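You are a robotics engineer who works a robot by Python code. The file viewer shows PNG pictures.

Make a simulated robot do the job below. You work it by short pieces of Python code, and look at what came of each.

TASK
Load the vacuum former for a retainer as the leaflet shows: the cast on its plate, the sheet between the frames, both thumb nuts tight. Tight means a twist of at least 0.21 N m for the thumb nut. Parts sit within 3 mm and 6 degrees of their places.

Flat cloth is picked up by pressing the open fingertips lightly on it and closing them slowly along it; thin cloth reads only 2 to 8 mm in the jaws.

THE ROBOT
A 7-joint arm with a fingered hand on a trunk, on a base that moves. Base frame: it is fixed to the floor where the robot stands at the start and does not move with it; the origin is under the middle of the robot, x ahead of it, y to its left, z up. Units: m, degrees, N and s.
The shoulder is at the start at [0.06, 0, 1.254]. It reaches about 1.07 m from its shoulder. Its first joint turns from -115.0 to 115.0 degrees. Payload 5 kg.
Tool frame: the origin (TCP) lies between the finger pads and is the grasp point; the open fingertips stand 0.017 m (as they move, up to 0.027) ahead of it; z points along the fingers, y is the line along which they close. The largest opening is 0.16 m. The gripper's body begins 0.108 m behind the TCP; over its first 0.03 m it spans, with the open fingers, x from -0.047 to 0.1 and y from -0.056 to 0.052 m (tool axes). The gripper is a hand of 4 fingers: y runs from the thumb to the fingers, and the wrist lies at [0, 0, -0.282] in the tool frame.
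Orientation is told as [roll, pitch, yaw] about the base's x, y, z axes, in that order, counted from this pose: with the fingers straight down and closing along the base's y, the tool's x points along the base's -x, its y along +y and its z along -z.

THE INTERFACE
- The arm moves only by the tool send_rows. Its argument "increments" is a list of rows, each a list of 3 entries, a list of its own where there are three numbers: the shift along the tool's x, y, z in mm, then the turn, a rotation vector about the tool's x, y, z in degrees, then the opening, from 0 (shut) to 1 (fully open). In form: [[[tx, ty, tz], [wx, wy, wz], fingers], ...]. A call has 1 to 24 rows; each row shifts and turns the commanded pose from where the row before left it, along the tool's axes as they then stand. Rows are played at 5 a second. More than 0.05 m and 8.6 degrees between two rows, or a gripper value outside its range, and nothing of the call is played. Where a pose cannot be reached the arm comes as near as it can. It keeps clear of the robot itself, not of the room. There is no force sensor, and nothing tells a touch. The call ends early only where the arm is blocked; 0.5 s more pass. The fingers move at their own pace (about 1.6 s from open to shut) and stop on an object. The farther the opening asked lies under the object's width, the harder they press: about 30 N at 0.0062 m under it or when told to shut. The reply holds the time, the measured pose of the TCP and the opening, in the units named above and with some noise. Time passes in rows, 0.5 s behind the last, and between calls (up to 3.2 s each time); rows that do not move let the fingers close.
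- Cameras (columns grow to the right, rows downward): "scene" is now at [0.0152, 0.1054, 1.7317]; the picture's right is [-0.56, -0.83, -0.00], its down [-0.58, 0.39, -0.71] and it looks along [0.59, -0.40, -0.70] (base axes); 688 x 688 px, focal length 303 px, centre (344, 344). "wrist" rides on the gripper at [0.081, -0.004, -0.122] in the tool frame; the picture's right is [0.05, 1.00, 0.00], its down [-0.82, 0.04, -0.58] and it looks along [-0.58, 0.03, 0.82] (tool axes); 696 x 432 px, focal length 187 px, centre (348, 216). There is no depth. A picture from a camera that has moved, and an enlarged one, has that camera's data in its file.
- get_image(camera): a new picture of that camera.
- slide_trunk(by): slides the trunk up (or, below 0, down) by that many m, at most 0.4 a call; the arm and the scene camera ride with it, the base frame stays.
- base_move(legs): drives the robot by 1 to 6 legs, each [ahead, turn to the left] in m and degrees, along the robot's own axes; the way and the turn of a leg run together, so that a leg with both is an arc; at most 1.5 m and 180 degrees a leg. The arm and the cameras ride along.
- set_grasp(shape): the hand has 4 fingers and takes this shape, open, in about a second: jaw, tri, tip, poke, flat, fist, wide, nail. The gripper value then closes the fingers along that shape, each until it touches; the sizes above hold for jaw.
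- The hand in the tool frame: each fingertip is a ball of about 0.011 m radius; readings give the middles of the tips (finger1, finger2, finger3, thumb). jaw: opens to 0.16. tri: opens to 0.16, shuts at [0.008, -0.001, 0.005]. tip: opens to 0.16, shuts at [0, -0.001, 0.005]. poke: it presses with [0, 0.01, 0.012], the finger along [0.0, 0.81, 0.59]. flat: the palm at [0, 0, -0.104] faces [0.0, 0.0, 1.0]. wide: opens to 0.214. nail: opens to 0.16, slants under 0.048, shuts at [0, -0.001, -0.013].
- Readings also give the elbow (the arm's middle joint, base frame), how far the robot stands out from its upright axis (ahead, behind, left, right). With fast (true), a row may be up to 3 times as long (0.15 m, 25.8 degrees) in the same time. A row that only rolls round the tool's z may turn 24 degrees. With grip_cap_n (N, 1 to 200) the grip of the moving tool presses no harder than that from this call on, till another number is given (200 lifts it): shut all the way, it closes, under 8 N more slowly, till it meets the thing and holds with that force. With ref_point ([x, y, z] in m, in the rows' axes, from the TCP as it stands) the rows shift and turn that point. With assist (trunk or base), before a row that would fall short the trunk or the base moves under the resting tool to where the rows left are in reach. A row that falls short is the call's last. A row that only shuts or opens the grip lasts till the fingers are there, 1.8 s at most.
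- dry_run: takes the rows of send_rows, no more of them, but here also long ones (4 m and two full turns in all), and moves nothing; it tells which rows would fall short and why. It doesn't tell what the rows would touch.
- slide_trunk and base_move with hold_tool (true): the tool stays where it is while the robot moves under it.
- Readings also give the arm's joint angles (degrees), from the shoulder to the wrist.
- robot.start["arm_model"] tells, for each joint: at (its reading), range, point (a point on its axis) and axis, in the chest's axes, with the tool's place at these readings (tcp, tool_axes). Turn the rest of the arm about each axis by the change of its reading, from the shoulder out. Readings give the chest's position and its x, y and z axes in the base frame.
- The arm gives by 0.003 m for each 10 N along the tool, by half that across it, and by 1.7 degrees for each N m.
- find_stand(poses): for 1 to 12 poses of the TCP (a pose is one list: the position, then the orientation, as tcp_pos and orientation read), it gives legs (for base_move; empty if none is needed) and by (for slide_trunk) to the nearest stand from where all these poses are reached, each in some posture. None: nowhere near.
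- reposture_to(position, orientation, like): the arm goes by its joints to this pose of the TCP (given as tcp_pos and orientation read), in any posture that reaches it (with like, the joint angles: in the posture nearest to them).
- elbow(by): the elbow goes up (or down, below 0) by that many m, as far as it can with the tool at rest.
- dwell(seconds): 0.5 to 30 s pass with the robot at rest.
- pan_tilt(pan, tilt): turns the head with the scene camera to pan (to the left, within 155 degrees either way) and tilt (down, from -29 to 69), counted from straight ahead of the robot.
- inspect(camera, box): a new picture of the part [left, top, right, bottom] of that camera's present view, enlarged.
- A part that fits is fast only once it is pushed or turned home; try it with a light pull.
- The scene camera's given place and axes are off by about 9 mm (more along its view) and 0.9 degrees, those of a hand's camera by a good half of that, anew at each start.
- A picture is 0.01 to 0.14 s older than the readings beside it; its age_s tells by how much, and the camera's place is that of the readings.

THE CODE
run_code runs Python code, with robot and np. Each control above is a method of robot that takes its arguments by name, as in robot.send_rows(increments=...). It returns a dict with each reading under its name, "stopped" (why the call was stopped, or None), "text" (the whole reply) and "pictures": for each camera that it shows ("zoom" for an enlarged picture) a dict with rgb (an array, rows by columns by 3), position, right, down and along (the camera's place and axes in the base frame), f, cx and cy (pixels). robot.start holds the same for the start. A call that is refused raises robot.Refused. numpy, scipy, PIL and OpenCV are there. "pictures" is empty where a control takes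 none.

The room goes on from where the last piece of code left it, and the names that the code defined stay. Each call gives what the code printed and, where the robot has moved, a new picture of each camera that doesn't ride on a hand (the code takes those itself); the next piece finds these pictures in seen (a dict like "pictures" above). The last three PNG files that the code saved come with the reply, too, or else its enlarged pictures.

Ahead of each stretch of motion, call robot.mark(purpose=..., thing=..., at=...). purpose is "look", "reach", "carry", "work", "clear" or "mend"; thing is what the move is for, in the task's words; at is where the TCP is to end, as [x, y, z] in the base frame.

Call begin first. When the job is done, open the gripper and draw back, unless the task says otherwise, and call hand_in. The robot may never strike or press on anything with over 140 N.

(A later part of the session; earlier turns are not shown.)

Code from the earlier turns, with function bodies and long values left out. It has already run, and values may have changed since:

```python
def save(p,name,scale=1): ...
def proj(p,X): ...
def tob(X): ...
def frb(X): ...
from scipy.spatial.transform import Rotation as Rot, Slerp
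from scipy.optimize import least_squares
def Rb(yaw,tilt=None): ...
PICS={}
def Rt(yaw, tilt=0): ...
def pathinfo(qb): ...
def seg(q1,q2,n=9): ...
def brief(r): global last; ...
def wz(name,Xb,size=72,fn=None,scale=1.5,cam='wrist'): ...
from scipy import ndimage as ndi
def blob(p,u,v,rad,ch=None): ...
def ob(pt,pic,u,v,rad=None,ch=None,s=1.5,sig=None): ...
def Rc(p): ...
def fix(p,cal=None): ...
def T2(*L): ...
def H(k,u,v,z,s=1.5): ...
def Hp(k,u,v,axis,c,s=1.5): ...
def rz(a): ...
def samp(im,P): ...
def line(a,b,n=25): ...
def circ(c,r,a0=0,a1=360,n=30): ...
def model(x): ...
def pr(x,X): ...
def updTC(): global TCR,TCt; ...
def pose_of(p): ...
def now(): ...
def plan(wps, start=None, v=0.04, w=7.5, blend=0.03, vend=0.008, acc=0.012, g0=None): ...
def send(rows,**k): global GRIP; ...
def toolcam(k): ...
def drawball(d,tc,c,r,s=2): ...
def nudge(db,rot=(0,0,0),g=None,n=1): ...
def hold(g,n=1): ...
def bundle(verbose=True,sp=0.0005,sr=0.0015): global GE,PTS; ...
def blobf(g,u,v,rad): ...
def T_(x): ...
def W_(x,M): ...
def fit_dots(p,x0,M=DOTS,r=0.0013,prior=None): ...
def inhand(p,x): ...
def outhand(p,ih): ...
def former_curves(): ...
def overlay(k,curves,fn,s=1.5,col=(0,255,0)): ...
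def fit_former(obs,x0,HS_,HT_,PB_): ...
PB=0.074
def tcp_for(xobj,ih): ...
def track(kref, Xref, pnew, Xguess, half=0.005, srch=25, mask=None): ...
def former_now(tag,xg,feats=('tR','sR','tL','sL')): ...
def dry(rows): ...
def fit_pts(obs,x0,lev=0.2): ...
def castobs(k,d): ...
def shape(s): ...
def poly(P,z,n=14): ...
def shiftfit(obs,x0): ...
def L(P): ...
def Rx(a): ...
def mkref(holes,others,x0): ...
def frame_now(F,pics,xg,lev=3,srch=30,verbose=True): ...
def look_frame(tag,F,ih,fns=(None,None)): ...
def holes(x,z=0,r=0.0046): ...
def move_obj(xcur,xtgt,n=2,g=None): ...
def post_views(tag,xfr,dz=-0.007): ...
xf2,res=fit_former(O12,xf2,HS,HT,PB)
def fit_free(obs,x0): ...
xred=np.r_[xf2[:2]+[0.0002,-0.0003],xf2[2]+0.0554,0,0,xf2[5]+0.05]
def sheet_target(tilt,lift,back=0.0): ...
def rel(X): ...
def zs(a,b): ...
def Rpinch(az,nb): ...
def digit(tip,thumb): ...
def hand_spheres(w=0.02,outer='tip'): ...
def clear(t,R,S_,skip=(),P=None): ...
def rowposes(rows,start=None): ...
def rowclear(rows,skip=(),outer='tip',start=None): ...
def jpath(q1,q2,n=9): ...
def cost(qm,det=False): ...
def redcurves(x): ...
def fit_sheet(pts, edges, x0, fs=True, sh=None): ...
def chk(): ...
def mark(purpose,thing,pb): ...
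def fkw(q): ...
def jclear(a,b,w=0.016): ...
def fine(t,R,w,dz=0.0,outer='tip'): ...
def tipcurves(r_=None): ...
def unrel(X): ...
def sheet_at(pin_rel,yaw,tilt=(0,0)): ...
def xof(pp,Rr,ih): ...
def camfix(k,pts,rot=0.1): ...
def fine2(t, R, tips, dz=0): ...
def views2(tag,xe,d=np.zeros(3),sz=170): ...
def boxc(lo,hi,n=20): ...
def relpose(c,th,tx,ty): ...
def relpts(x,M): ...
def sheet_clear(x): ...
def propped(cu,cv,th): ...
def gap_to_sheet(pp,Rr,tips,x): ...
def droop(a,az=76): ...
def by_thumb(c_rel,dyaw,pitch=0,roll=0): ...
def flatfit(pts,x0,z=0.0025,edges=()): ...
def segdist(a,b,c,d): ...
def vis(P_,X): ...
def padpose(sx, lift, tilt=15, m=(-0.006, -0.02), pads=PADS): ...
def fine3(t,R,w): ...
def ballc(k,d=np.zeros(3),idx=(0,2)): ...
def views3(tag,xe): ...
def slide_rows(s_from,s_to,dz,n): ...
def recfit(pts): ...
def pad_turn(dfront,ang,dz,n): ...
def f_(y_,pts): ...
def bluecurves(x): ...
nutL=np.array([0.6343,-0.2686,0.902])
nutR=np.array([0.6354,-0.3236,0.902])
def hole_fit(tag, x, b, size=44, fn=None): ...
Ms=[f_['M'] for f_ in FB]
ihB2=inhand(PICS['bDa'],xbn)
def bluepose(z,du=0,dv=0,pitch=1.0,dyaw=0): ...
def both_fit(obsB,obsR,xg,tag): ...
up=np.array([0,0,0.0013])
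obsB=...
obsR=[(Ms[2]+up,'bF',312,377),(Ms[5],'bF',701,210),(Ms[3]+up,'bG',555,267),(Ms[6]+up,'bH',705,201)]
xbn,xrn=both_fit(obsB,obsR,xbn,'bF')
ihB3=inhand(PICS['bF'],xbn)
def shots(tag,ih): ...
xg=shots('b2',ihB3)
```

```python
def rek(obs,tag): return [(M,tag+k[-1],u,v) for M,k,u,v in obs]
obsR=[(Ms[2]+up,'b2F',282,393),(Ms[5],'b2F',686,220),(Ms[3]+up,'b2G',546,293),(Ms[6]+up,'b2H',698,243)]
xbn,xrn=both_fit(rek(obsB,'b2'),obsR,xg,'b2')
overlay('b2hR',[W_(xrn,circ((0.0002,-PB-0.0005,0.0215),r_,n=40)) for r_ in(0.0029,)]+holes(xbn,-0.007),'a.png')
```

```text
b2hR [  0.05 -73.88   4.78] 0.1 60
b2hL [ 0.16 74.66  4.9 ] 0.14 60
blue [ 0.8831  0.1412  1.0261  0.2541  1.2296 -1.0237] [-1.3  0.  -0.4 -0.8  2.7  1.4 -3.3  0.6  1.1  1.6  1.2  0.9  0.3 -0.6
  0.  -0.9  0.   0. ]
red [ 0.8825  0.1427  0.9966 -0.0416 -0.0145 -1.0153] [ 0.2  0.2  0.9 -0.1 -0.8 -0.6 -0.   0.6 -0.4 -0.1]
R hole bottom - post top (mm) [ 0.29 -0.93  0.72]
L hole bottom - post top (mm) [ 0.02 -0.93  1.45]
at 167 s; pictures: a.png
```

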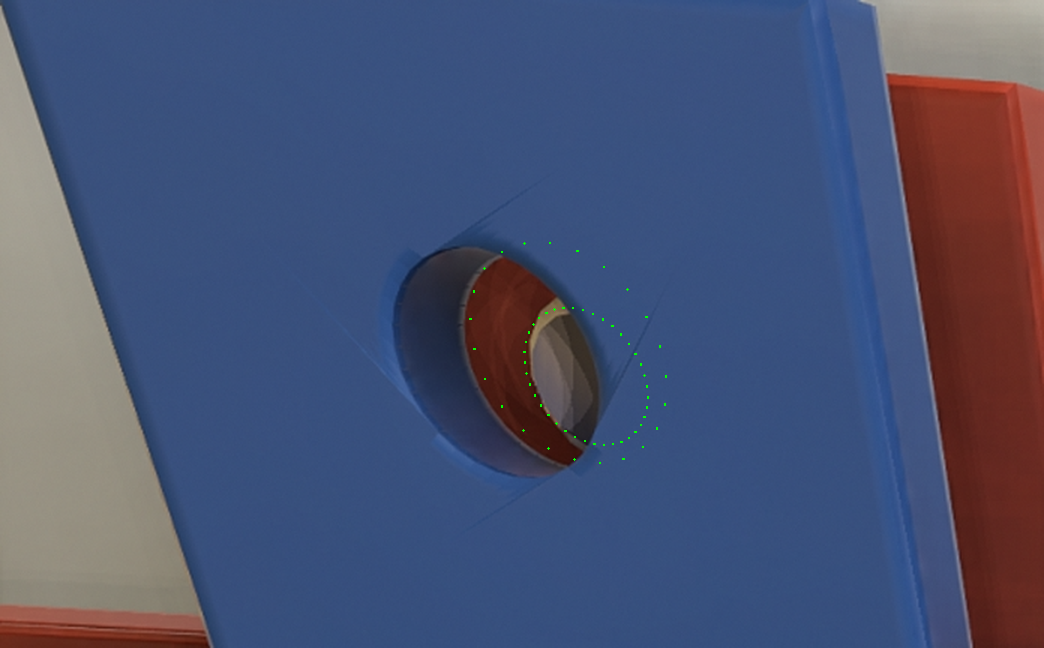

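```python
r=send(nudge([-0.15,0.8,-0.5])+nudge([0,0,-6.0],n=3))
xg=shots('b3',ihB3);print(xg)
```

```text
t 168.6 tcp_b [0.8155 0.1432 1.0236] ori [2.7, 0.5, 68.0] w 0.0431 q [-30.6, 44.4, -20.7, 74.4, -142.1, -78.8, 25.5] elb [0.46 0.12 1.44] chz 1.1931 stop None
 actual [0.8153 0.1439 1.0253] [ 2.8   0.6  89.26] tips [[0.0301, 0.0951, 0.0049], [0.0002, 0.0298, 0.0046], [-0.0297, 0.0963, 0.0036], [-0.0006, -0.032, 0.0023]]
[ 0.8813  0.1423  1.0221  0.1594  1.4126 -0.9608]
at 169 s; pictures: scene, a.png, b.png, c.png
```

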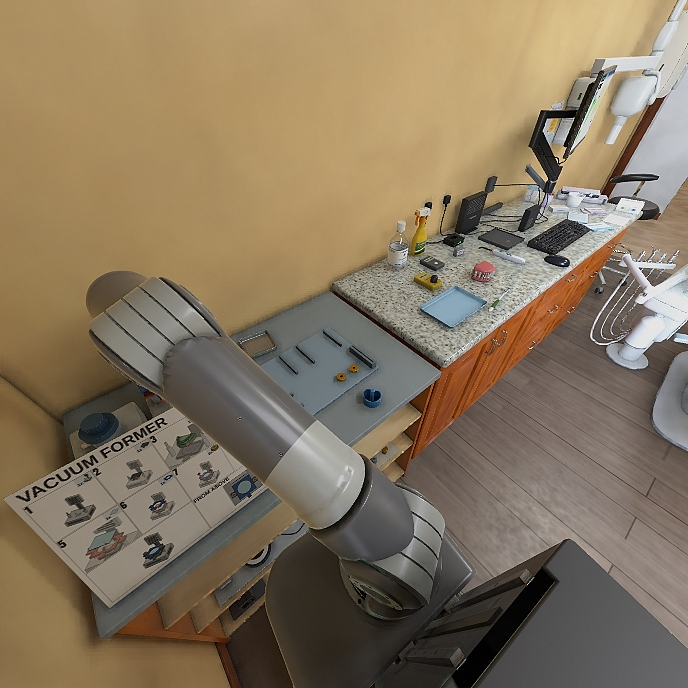

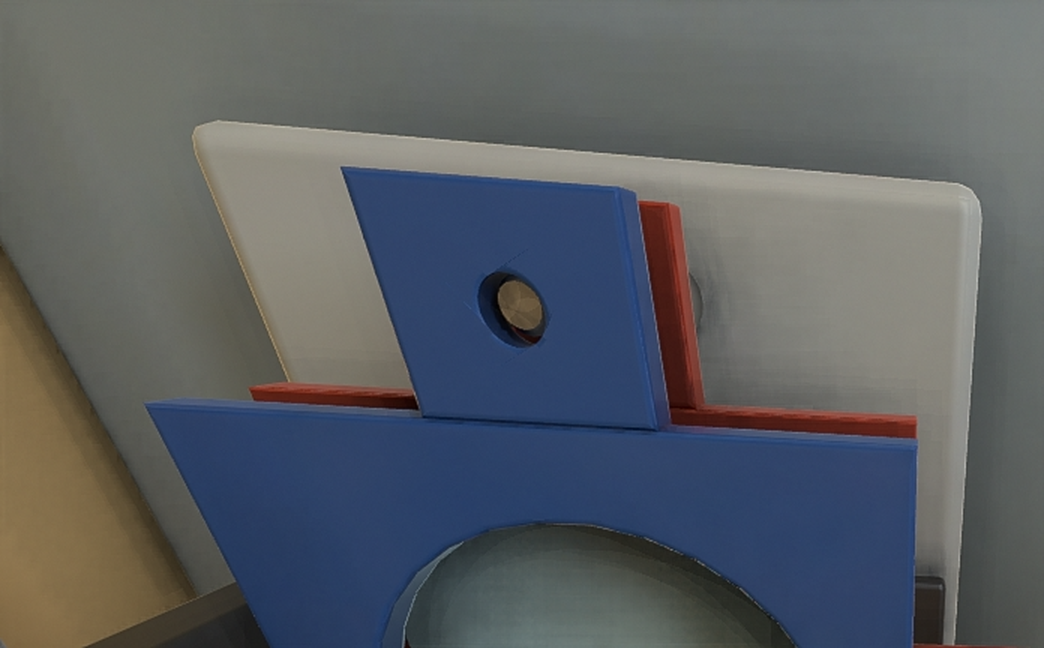

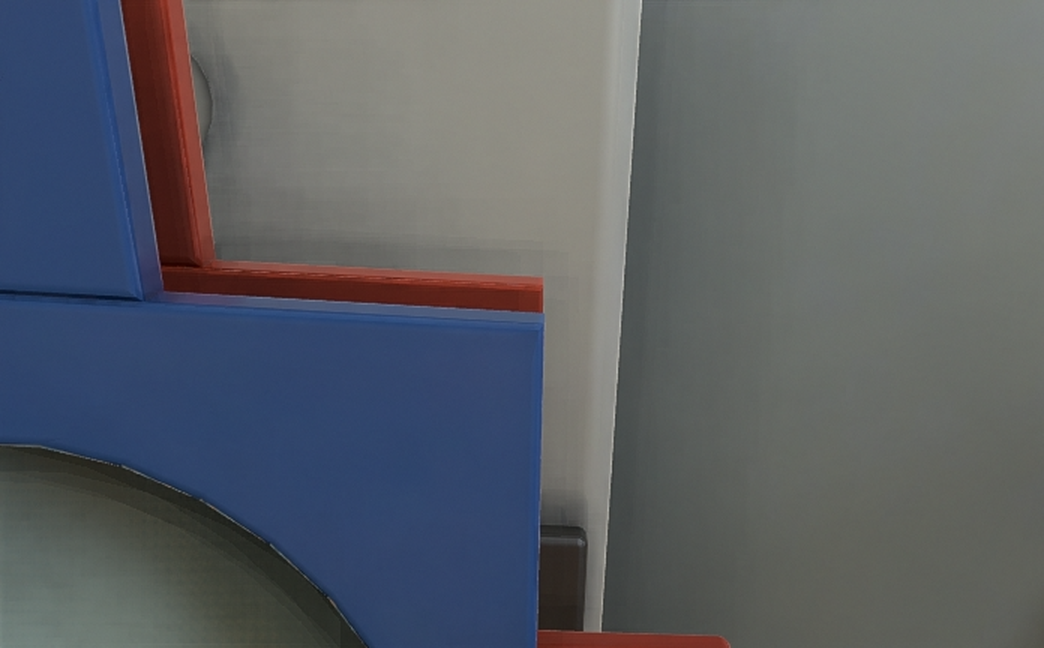

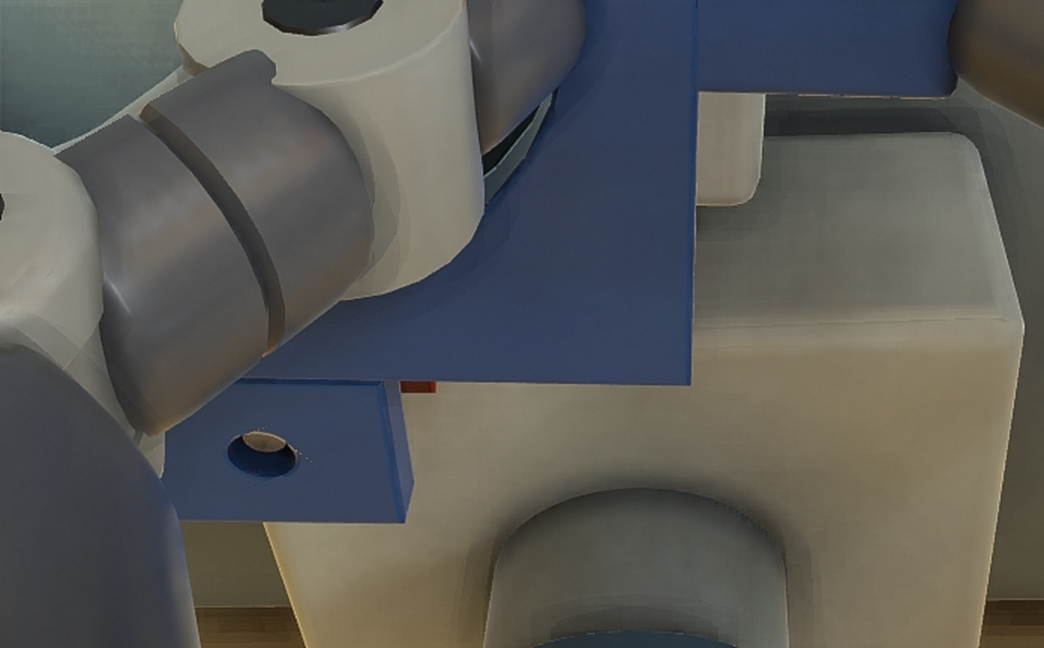

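```python
r=send(nudge([0,-0.2,-4.2],n=2))
xg=shots('b4',ihB3);print(xg)
```

```text
t 169.3 tcp_b [0.8139 0.1416 1.0188] ori [2.7, 0.5, 68.0] w 0.0431 q [-30.6, 44.6, -20.7, 74.9, -142.2, -78.1, 25.1] elb [0.46 0.12 1.44] chz 1.1931 stop None
 actual [0.8144 0.1416 1.0199] [ 2.76  0.57 89.35] tips [[0.0301, 0.0951, 0.0049], [0.0002, 0.0298, 0.0046], [-0.0297, 0.0963, 0.0036], [-0.0006, -0.032, 0.0023]]
[ 0.8805  0.1401  1.0168  0.1859  1.3779 -0.8707]
at 169 s; pictures: scene, a.png, b.png, c.png
```

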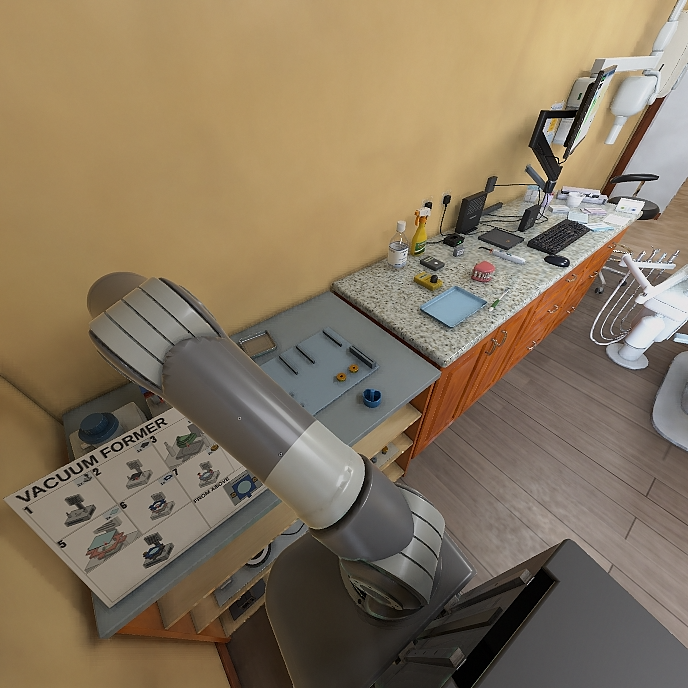

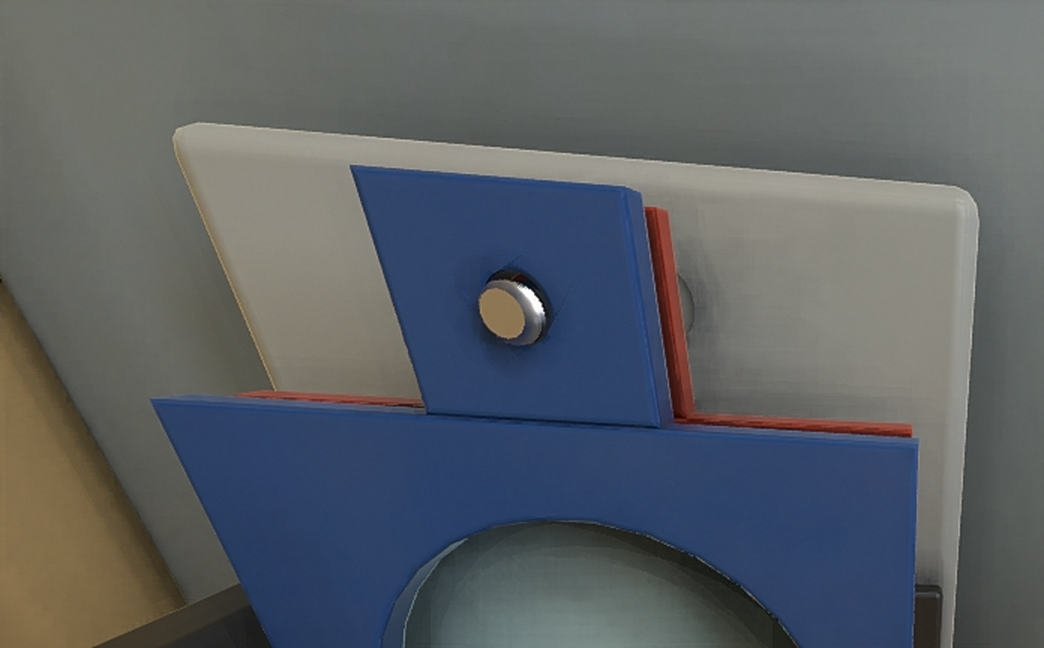

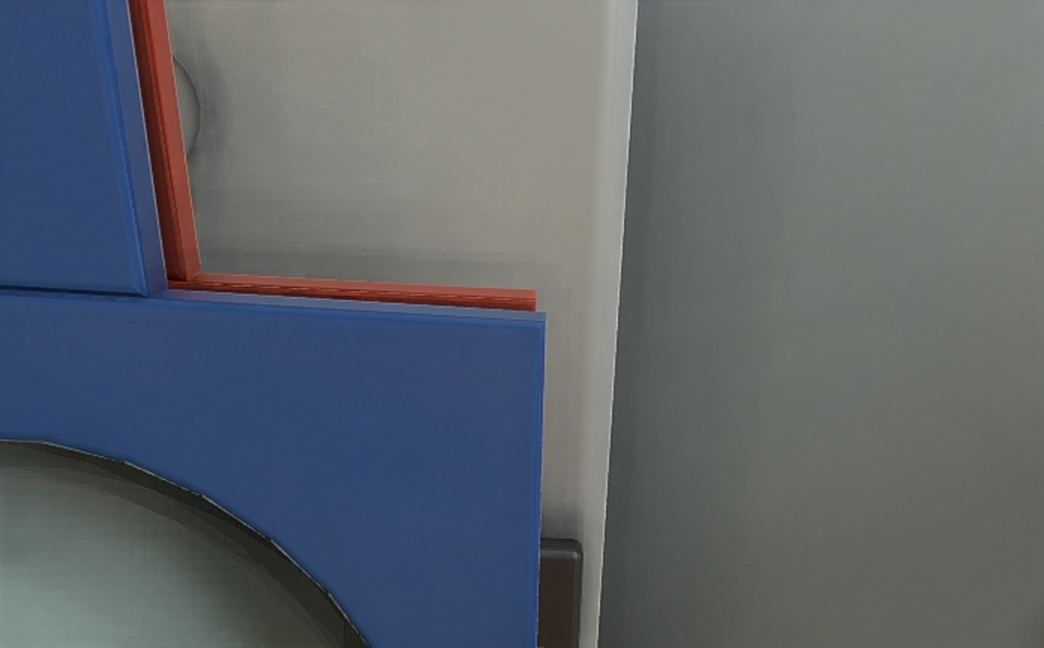

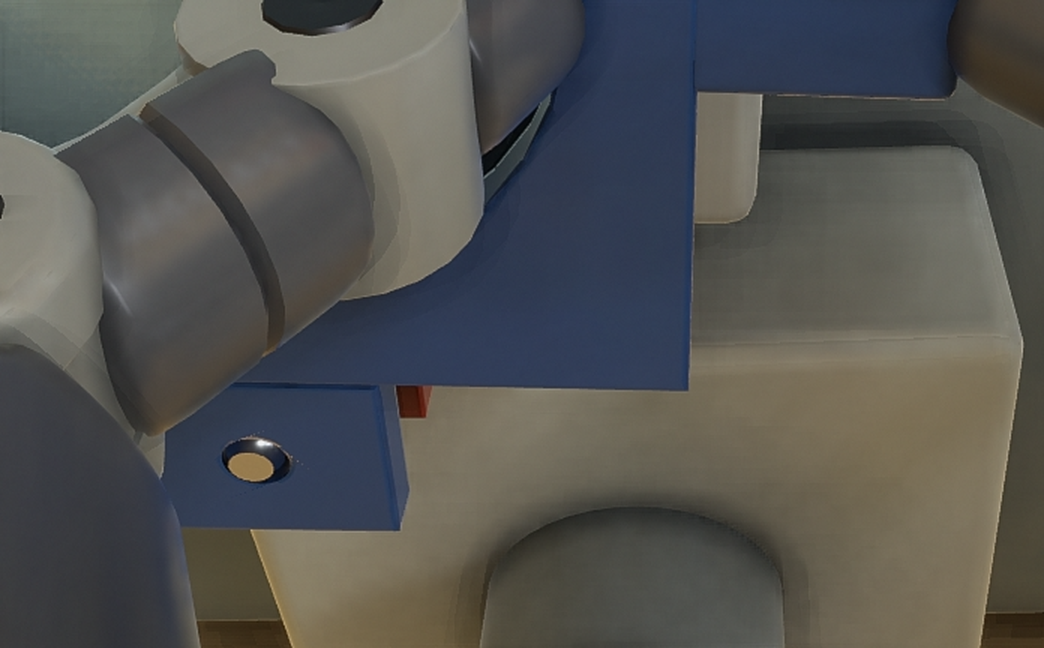

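```python
t_,R_=now();p_=tob(t_)
mark('clear','blue frame',p_+[-0.01,-0.005,0.04])
rows,tr=plan([(p_+[0,0,0.022],R_,0.33),(p_+[-0.012,-0.006,0.042],R_,0.33)],v=0.02,vend=0.012,acc=0.007,g0=0.33)
r=send(nudge([0,0,0.8],g=0.32)+hold(0.33,1)+rows)
xseat=bluepose(1.0046,pitch=0)
wz('b5',tob(W_(xseat,(-0.015,-0.025,0))),size=230);overlay('b5',bluecurves(xseat)+[W_(xf2,c) for c in former_curves()[4::5]],'a.png')
wz('b5r',tob(W_(xseat,(-0.02,-0.07,0))),size=90,fn='b.png')
save(robot.get_image(camera='wrist')['pictures']['wrist'],'c.png',1.5)
```

```text
t 171.6 tcp_b [0.8017 0.1362 1.0626] ori [2.5, 0.6, 67.5] w 0.052 q [-31.3, 40.3, -21.7, 76.0, -141.8, -82.0, 27.1] elb [0.44 0.11 1.46] chz 1.1931 stop None
 actual [0.8038 0.1375 1.0622] [ 2.65  0.51 88.65] tips [[0.0301, 0.1242, -0.0137], [0.0002, 0.0366, 0.0059], [-0.0302, 0.1247, -0.0148], [0.0006, -0.0378, 0.0035]]
at 172 s; pictures: scene, a.png, b.png, c.png
```

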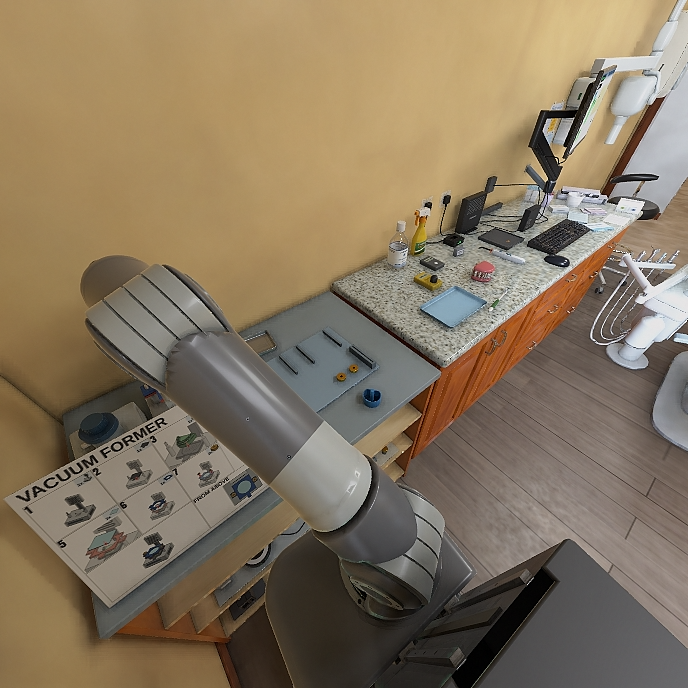

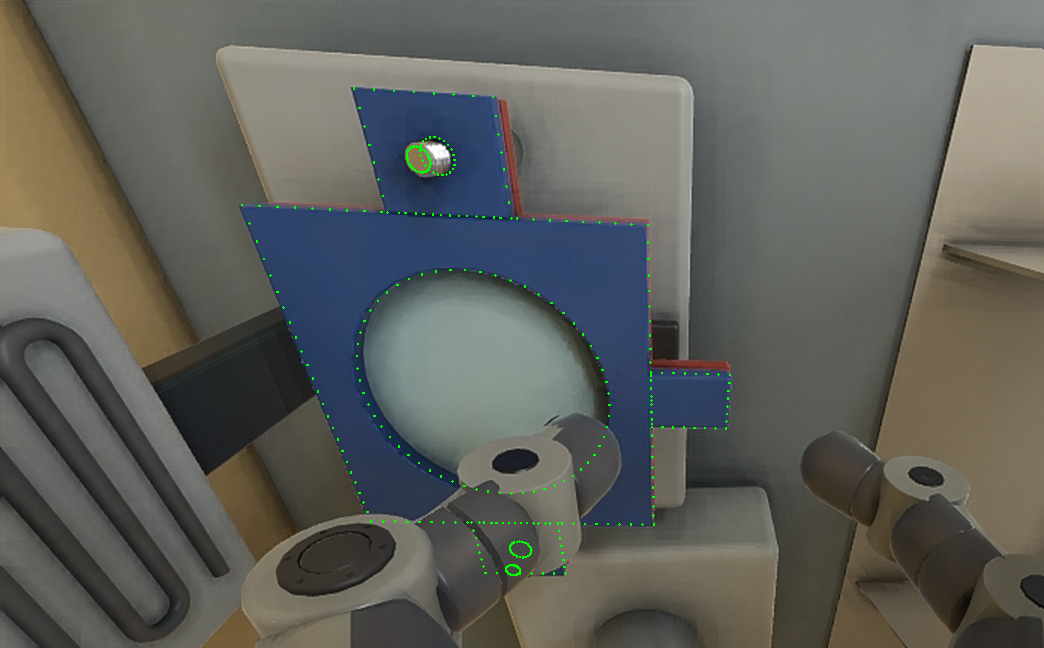

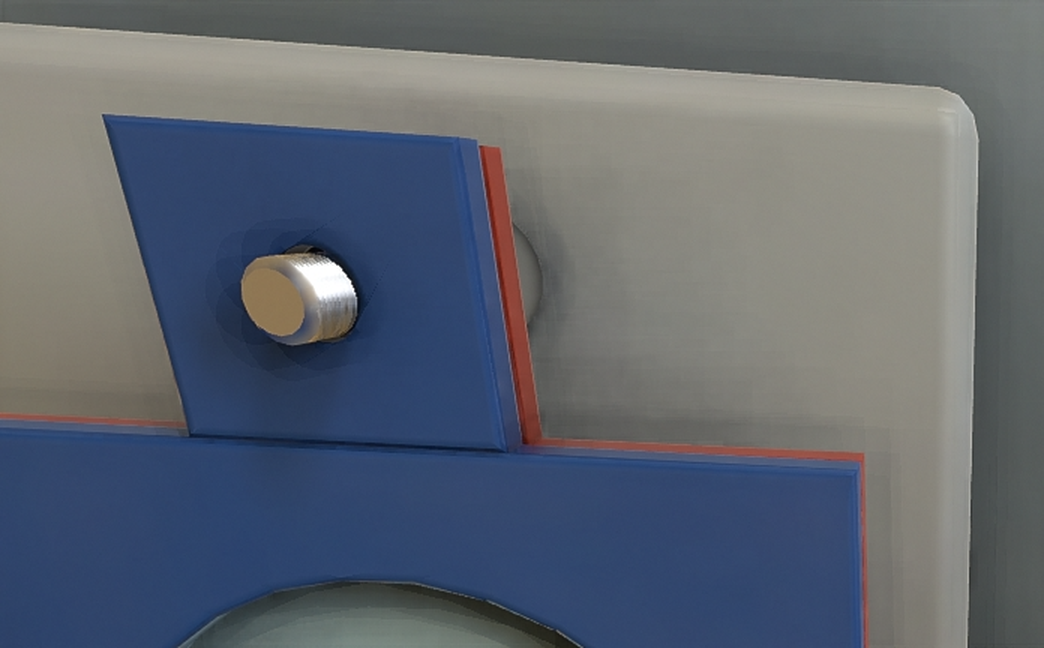

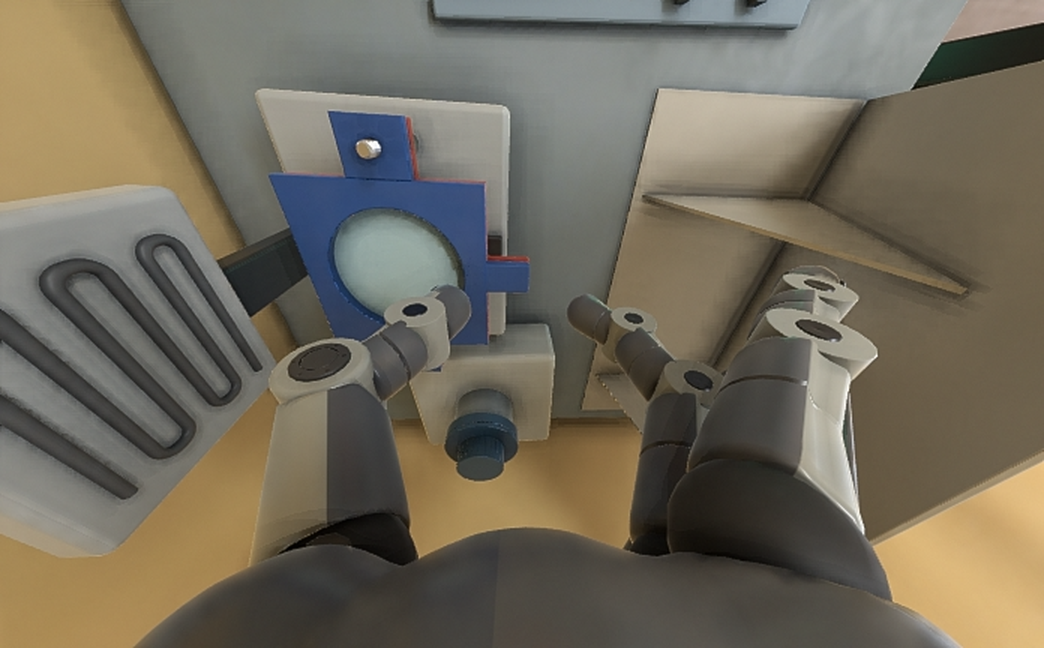

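```python
wz('nS',np.array([0.635,-0.296,0.897]),size=34,cam='scene')
overlay('nS',[frb(circ(n_,0.0155,n=36)) for n_ in(nutL,nutR)]+[frb(circ(n_-[0,0,0.015],0.0155,a0=90,a1=270,n=18)) for n_ in(nutL,nutR)],'a.png')
z=robot.inspect(camera='scene',box=[170,440,290,560])['pictures']['zoom'];save(z,'b.png',1.5)
print([k for k in PICS][:80])
```

```text
['sz0', 'sz1', 'wz0', 'wz1', 'A1', 'A2', 'A3', 'w1', 'w2', 'w2a', 'w2b', 'w3', 'w3a', 'w3b', 'w3c', 'h1', 'f1', 'f2', 'A4', 's3', 'w4', 'w4a', 's4a', 'w4b', 'w5a', 'w6a', 'w7a', 'w8a', 'w9a', 'w10a', 'w11', 'w11a', 'w11b', 's11', 'w11c', 'w11d', 'w12a', 'w12c', 'w12d', 'w12', 'w12xc', 'w12xd', 'w13a', 'w13c', 'w13d', 'w14a', 'w14c', 'w14d', 'w15a', 'w15c', 'w15d', 'w15', 'w15h', 'w16a', 'w16', 's16', 's16b', 'w16b', 'w16c', 'w16d', 'w17', 's17', 'w18a', 'w19a', 'w20a', 'w21a', 'w21', 's21', 'w22a', 'w22', 'w23a', 'w23', 'w24a', 'w25a', 'w25', 'w25b', 'w25c', 's25', 'w26a', 'w27a']
at 172 s; pictures: a.png, b.png
```

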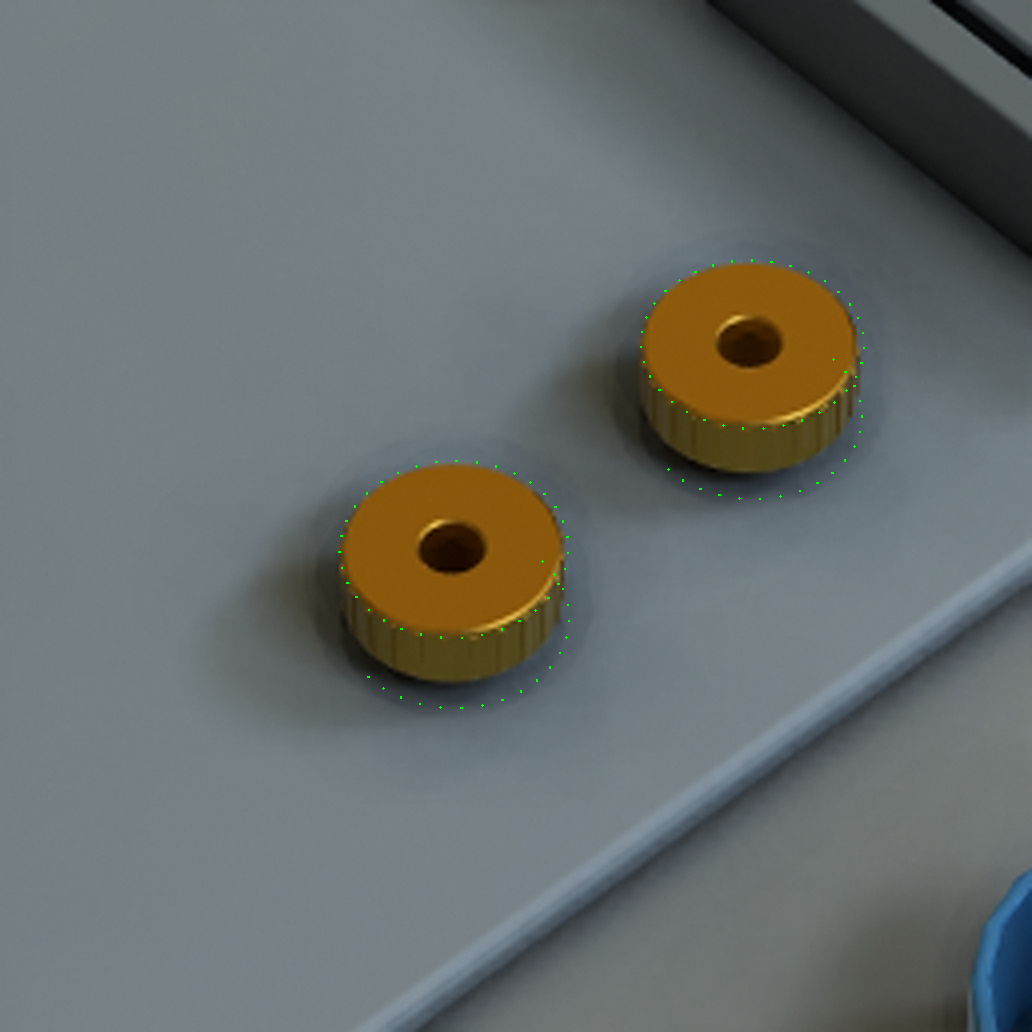

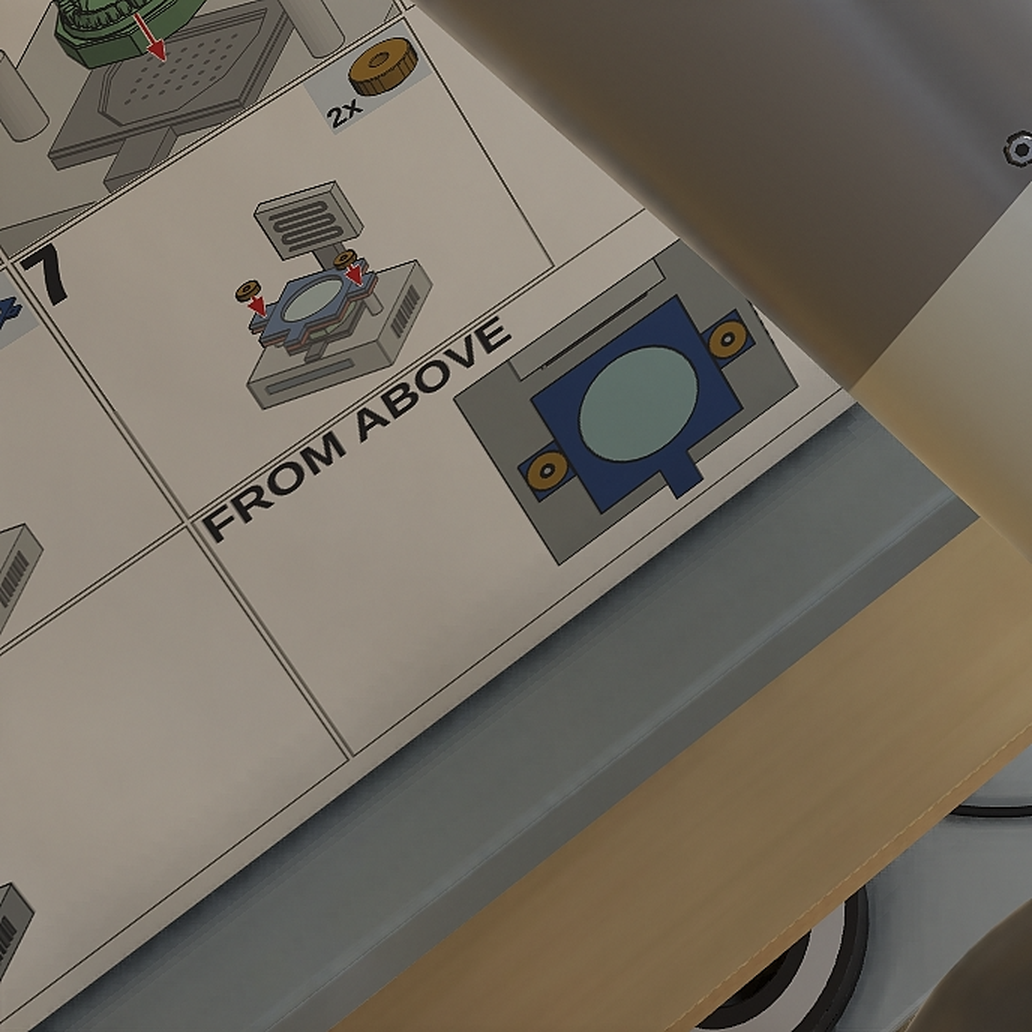

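```python
Rn1=Rb(85);tgN=nutL+[0,0,0.0035]
mark('reach','thumb nut',tgN)
r=robot.set_grasp(shape='jaw');brief(r);GRIP=1.0
t_,R_=now();p_=tob(t_)
wps=[(np.array([0.785,0.0,1.065]),R_,0.6),(np.array([0.70,-0.17,1.03]),Rn1,0.3),(nutL+[0.003,0.004,0.075],Rn1,0.27),(nutL+[0,0,0.04],Rn1,0.27)]
rows,tr=plan(wps,v=0.045,w=8,vend=0.008,acc=0.01,blend=0.03)
L_=[clear(pp,Rr,hand_spheres(g*0.16,g*0.16)) for pp,Rr,g in rowposes(rows)];cl={k:round(float(min(l[k] for l in L_)),3) for k in L_[0]};print(cl)
assert cl['leaflet']>0.02 and cl['heater']>0.02
dry(rows)
r=send(rows,grip_cap_n=12)
wz('uA',nutL+[0,-0.015,0],size=130);overlay('uA',[frb(circ(n_,r_,n=36)) for n_ in(nutL,nutR) for r_ in(0.015,0.0046)],'a.png')
save(robot.get_image(camera='wrist')['pictures']['wrist'],'c.png',1.5)
wz('fS',unrel((0.0,0,0.008)),size=70,cam='scene');overlay('fS',bluecurves(xseat)+[W_(xf2,c) for c in former_curves()[4::5]],'b.png')
```

```text
t 172.5 tcp_b [0.8016 0.1364 1.0626] ori [2.8, 0.5, 67.4] w 0.16 q [-31.3, 40.3, -21.7, 75.9, -141.7, -82.1, 27.2] elb [0.44 0.12 1.46] chz 1.1931 stop None
{'heater': 0.049, 'column': 0.058, 'deck': 0.098, 'frames': 0.039, 'sheet': 0.039, 'wall': 0.159, 'bench': 0.011, 'bluedev': 0.125, 'leaflet': 0.046}
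17 every row is in reach
fingertips at the last pose, as now bent (base frame): [[0.399, -0.468, 0.937], [0.415, -0.442, 0.936], [0.425, -0.414, 0.937], [0.574, -0.52, 0.937]]
t 176.3 tcp_b [ 0.6354 -0.2699  0.9429] ori [-0.1, 0.2, 64.2] w 0.0431 q [4.2, 36.0, -26.9, 106.0, -144.2, -50.3, -31.7] elb [ 0.43 -0.05  1.49] chz 1.1933 stop None
 actual [ 0.6353 -0.2698  0.9437] [-0.06  0.2  85.42] tips [[0.0303, 0.0308, 0.0059], [0.0003, 0.0322, 0.0074], [-0.0297, 0.0326, 0.0057], [0.0005, -0.0335, 0.0039]]
at 176 s; pictures: scene, a.png, c.png, b.png
```

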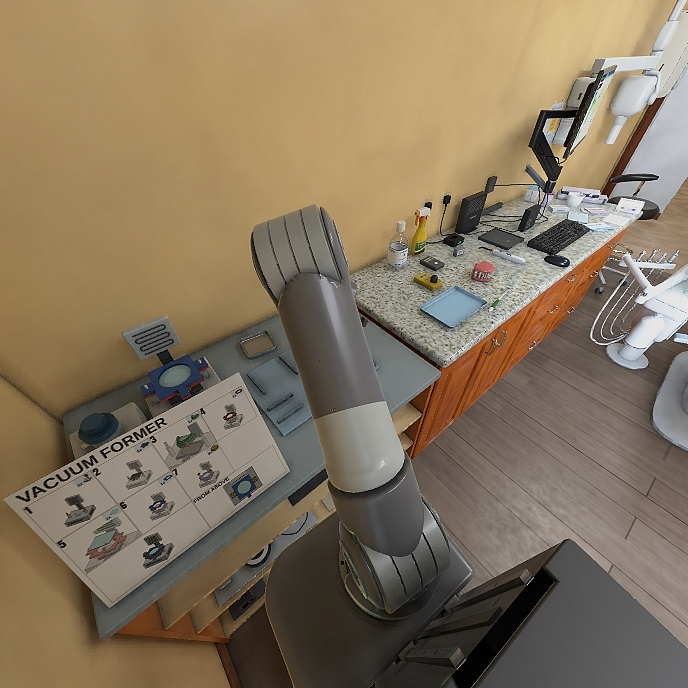

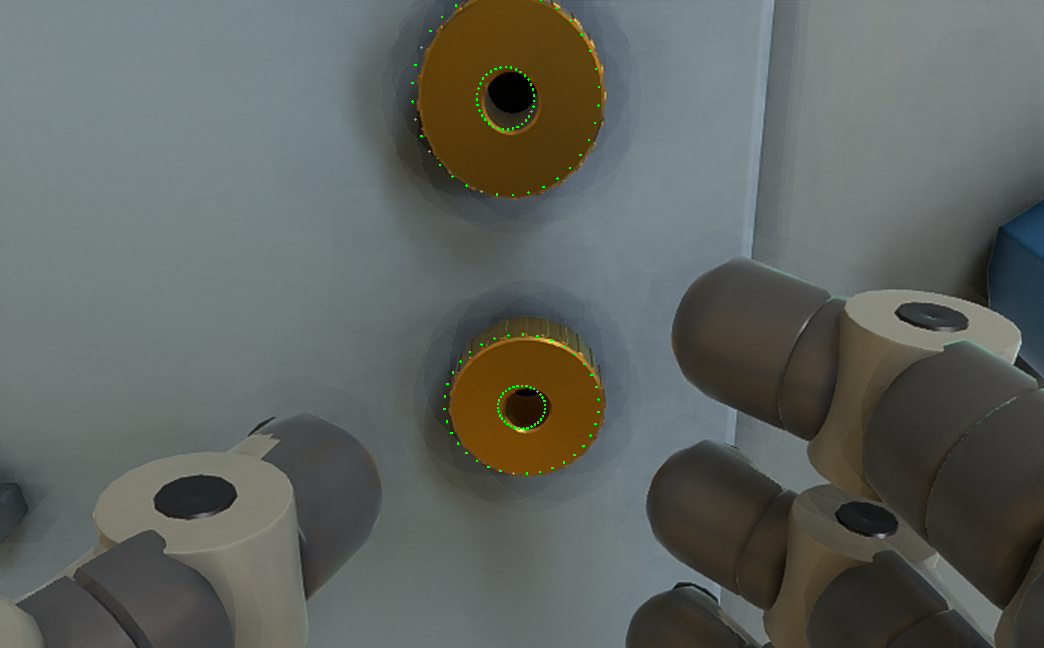

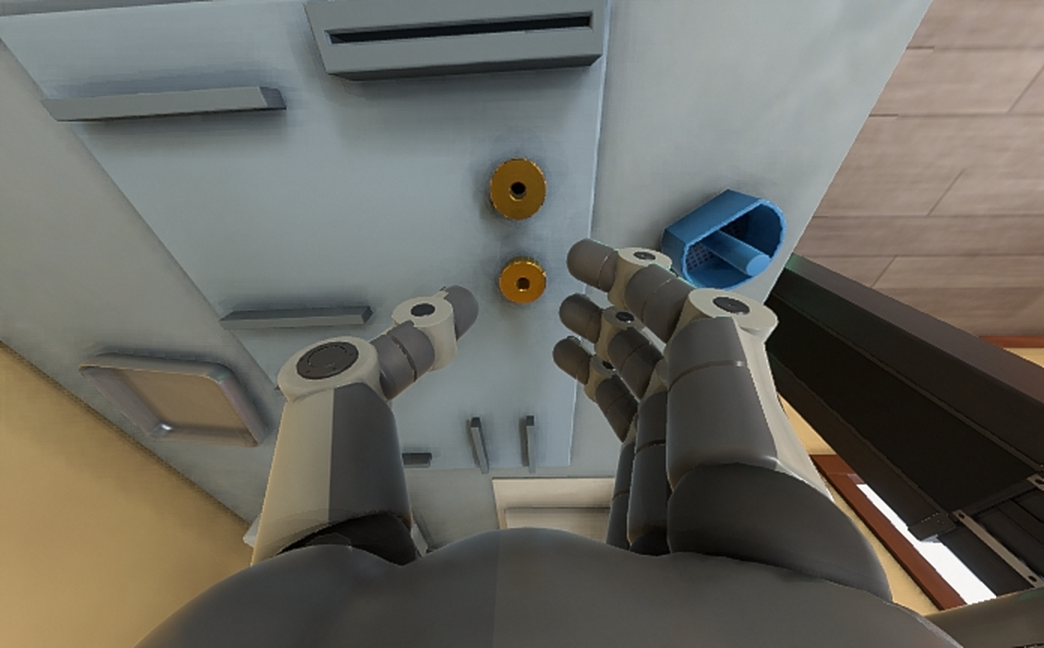

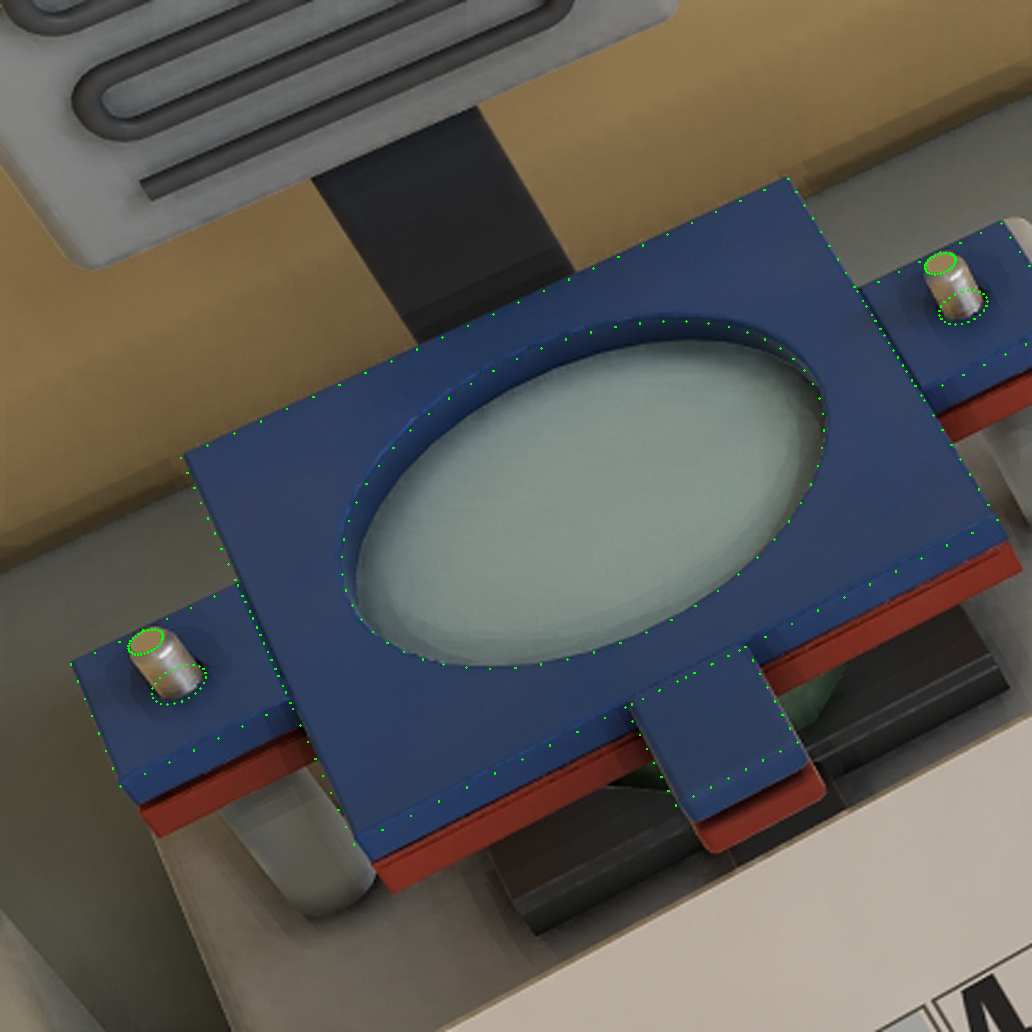

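```python
print(T2(('nS',452,546),('uA',526,408)),T2(('nS',749,342),('uA',510,101)))
print(T2(('bA',921,374),('uA',510,101)),T2(('bB',1024,376),('uA',510,101)))
for z_ in(0.900,0.902): print(z_,H('uA',526,408,z_),H('uA',510,101,z_),np.linalg.norm(H('uA',450,405,z_)-H('uA',605,405,z_)))
wz('uB',nutL,size=56,fn='a.png');wz('uC',nutR,size=64,fn='b.png')
# mat corner from two wrist views
print('mat',T2(('bA',228,69),('bDa',213,57)))
```

```text
(array([ 0.6339, -0.2685,  0.9027]), [0.5, 0.5]) (array([ 0.6351, -0.3232,  0.9029]), [0.4, 0.4])
(array([ 0.6348, -0.3228,  0.9003]), [0.2, 0.2]) (array([ 0.6347, -0.3233,  0.9013]), [0.1, 0.1])
0.9 [ 0.6335 -0.2675  0.9   ] [ 0.6348 -0.323   0.9   ] 0.030464577532826668
0.902 [ 0.6335 -0.2685  0.902 ] [ 0.6347 -0.3233  0.902 ] 0.030097145608801737
mat (array([ 0.8734, -0.3976,  0.8798]), [0.4, 0.4])
at 176 s; pictures: a.png, b.png
```

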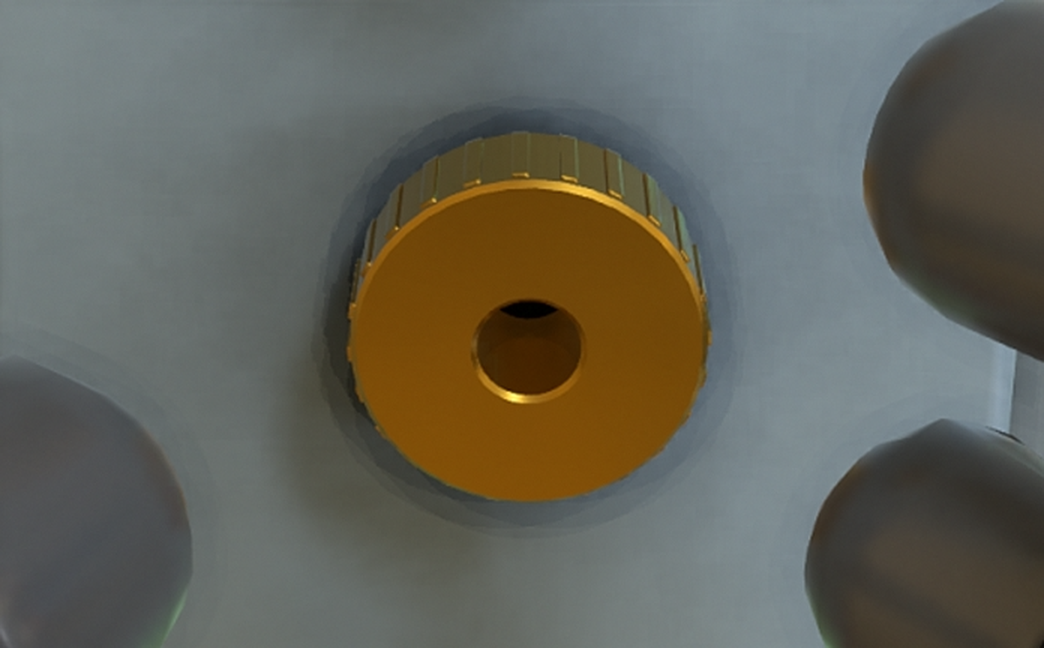

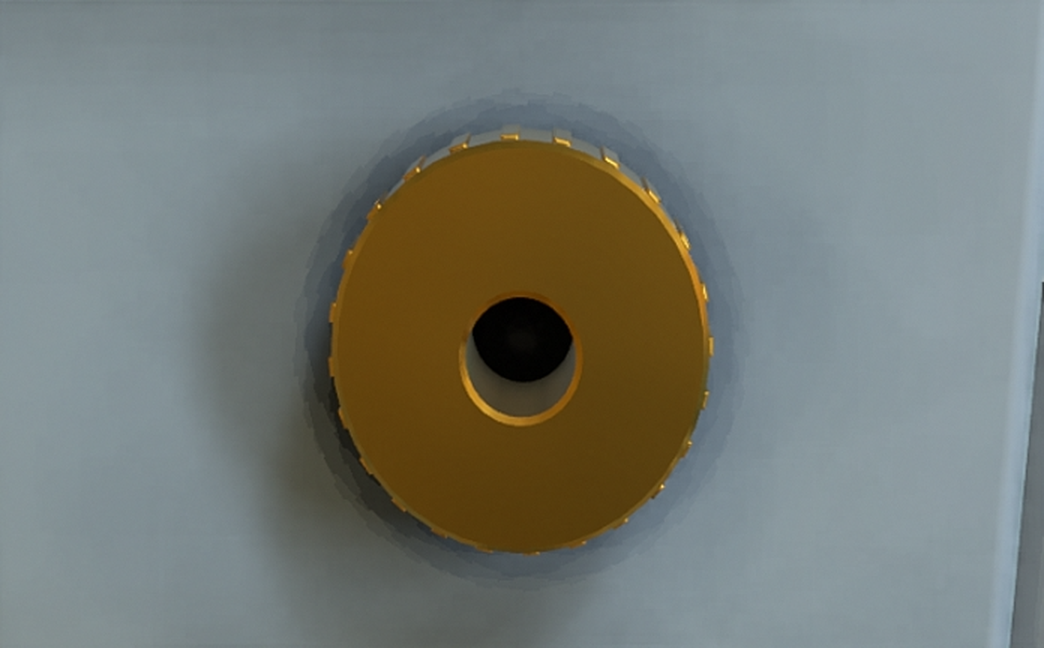

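```python
def circ_fit(k,c0,R0_,rad,a0=0,a1=360,win=0.0012,sign=0,step=6):
    # centre of a circle of the nut's top face (in the plane through c0 with axes R0_), by edge search
    q_=fix(PICS[k]);im=ndi.gaussian_filter(np.asarray(q_['rgb']).astype(float),(1,1,0));c_=np.array(c0,float)
    for it in range(3):
        P_=[]
        for t in np.radians(np.arange(a0,a1,step)):
            rr=np.linspace(rad-win,rad+win,61);d=np.array([np.cos(t),np.sin(t),0]);uv=proj(q_,frb(c_+np.outer(rr,R0_@d)))
            pr=np.stack([ndi.map_coordinates(im[...,j],[uv[:,1]-.5,uv[:,0]-.5],order=1) for j in range(3)],1);g=np.linalg.norm(np.gradient(pr,axis=0),axis=1);P_.append(rr[g.argmax()]*d[:2])
        P_=np.array(P_);s=least_squares(lambda y_:(np.linalg.norm(P_-y_[:2],axis=1)-y_[2])*1e3,[0,0,rad],loss='cauchy',f_scale=0.15,x_scale=[1e-3]*3);c_=c_+R0_@np.r_[s.x[:2],0]
    return c_,s.x[2],np.median(np.abs(s.fun))
cL,rr_,e_=circ_fit('uB',[0.6335,-0.2685,0.902],np.eye(3),0.0148);print(cL,rr_,e_)
print(circ_fit('uB',cL,np.eye(3),0.0044,win=0.0008))
cR,rr_,e_=circ_fit('uC',[0.6347,-0.3233,0.902],np.eye(3),0.0148);print(cR,rr_,e_)
print('bore bottom',Hp('uB',528,319,1,cL[1]+0.0041),'bore top',Hp('uB',526,395,1,cL[1]+0.0041),'head bottom',Hp('uB',522,133,1,cL[1]-0.015))
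print('bore bottom R',Hp('uC',522,382,1,cR[1]+0.0041),'top',Hp('uC',520,417,1,cR[1]+0.0041))
```

```text
[ 0.6332 -0.2682  0.902 ] 0.014953921932278617 0.1307230332104302
(array([ 0.6332, -0.2683,  0.902 ]), np.float64(0.004414401917251802), np.float64(0.04510949980791792))
[ 0.6346 -0.3232  0.902 ] 0.014992856658443385 0.07332031964655226
bore bottom [ 0.6334 -0.2641  0.8881] bore top [ 0.6335 -0.2641  0.9025] head bottom [ 0.6334 -0.2832  0.8921]
bore bottom R [ 0.6347 -0.3191  0.8887] top [ 0.6347 -0.3191  0.9031]
at 176 s; pictures: none, as the robot has not moved
```

```python
print(now())
r_=robot.get_image(camera='wrist')
print(r_['text'][:1500])
from PIL import Image
Image.fromarray(r_['pictures']['wrist']['rgb']).resize((1392,864),Image.LANCZOS).save('w.png')
```

```text
(array([ 0.4947, -0.4813,  0.9437]), array([[-0.4349, -0.9005, -0.0005],
       [-0.9005,  0.4349, -0.0036],
       [ 0.0035, -0.0011, -1.    ]]))
taken
at 176 s; pictures: w.png
```

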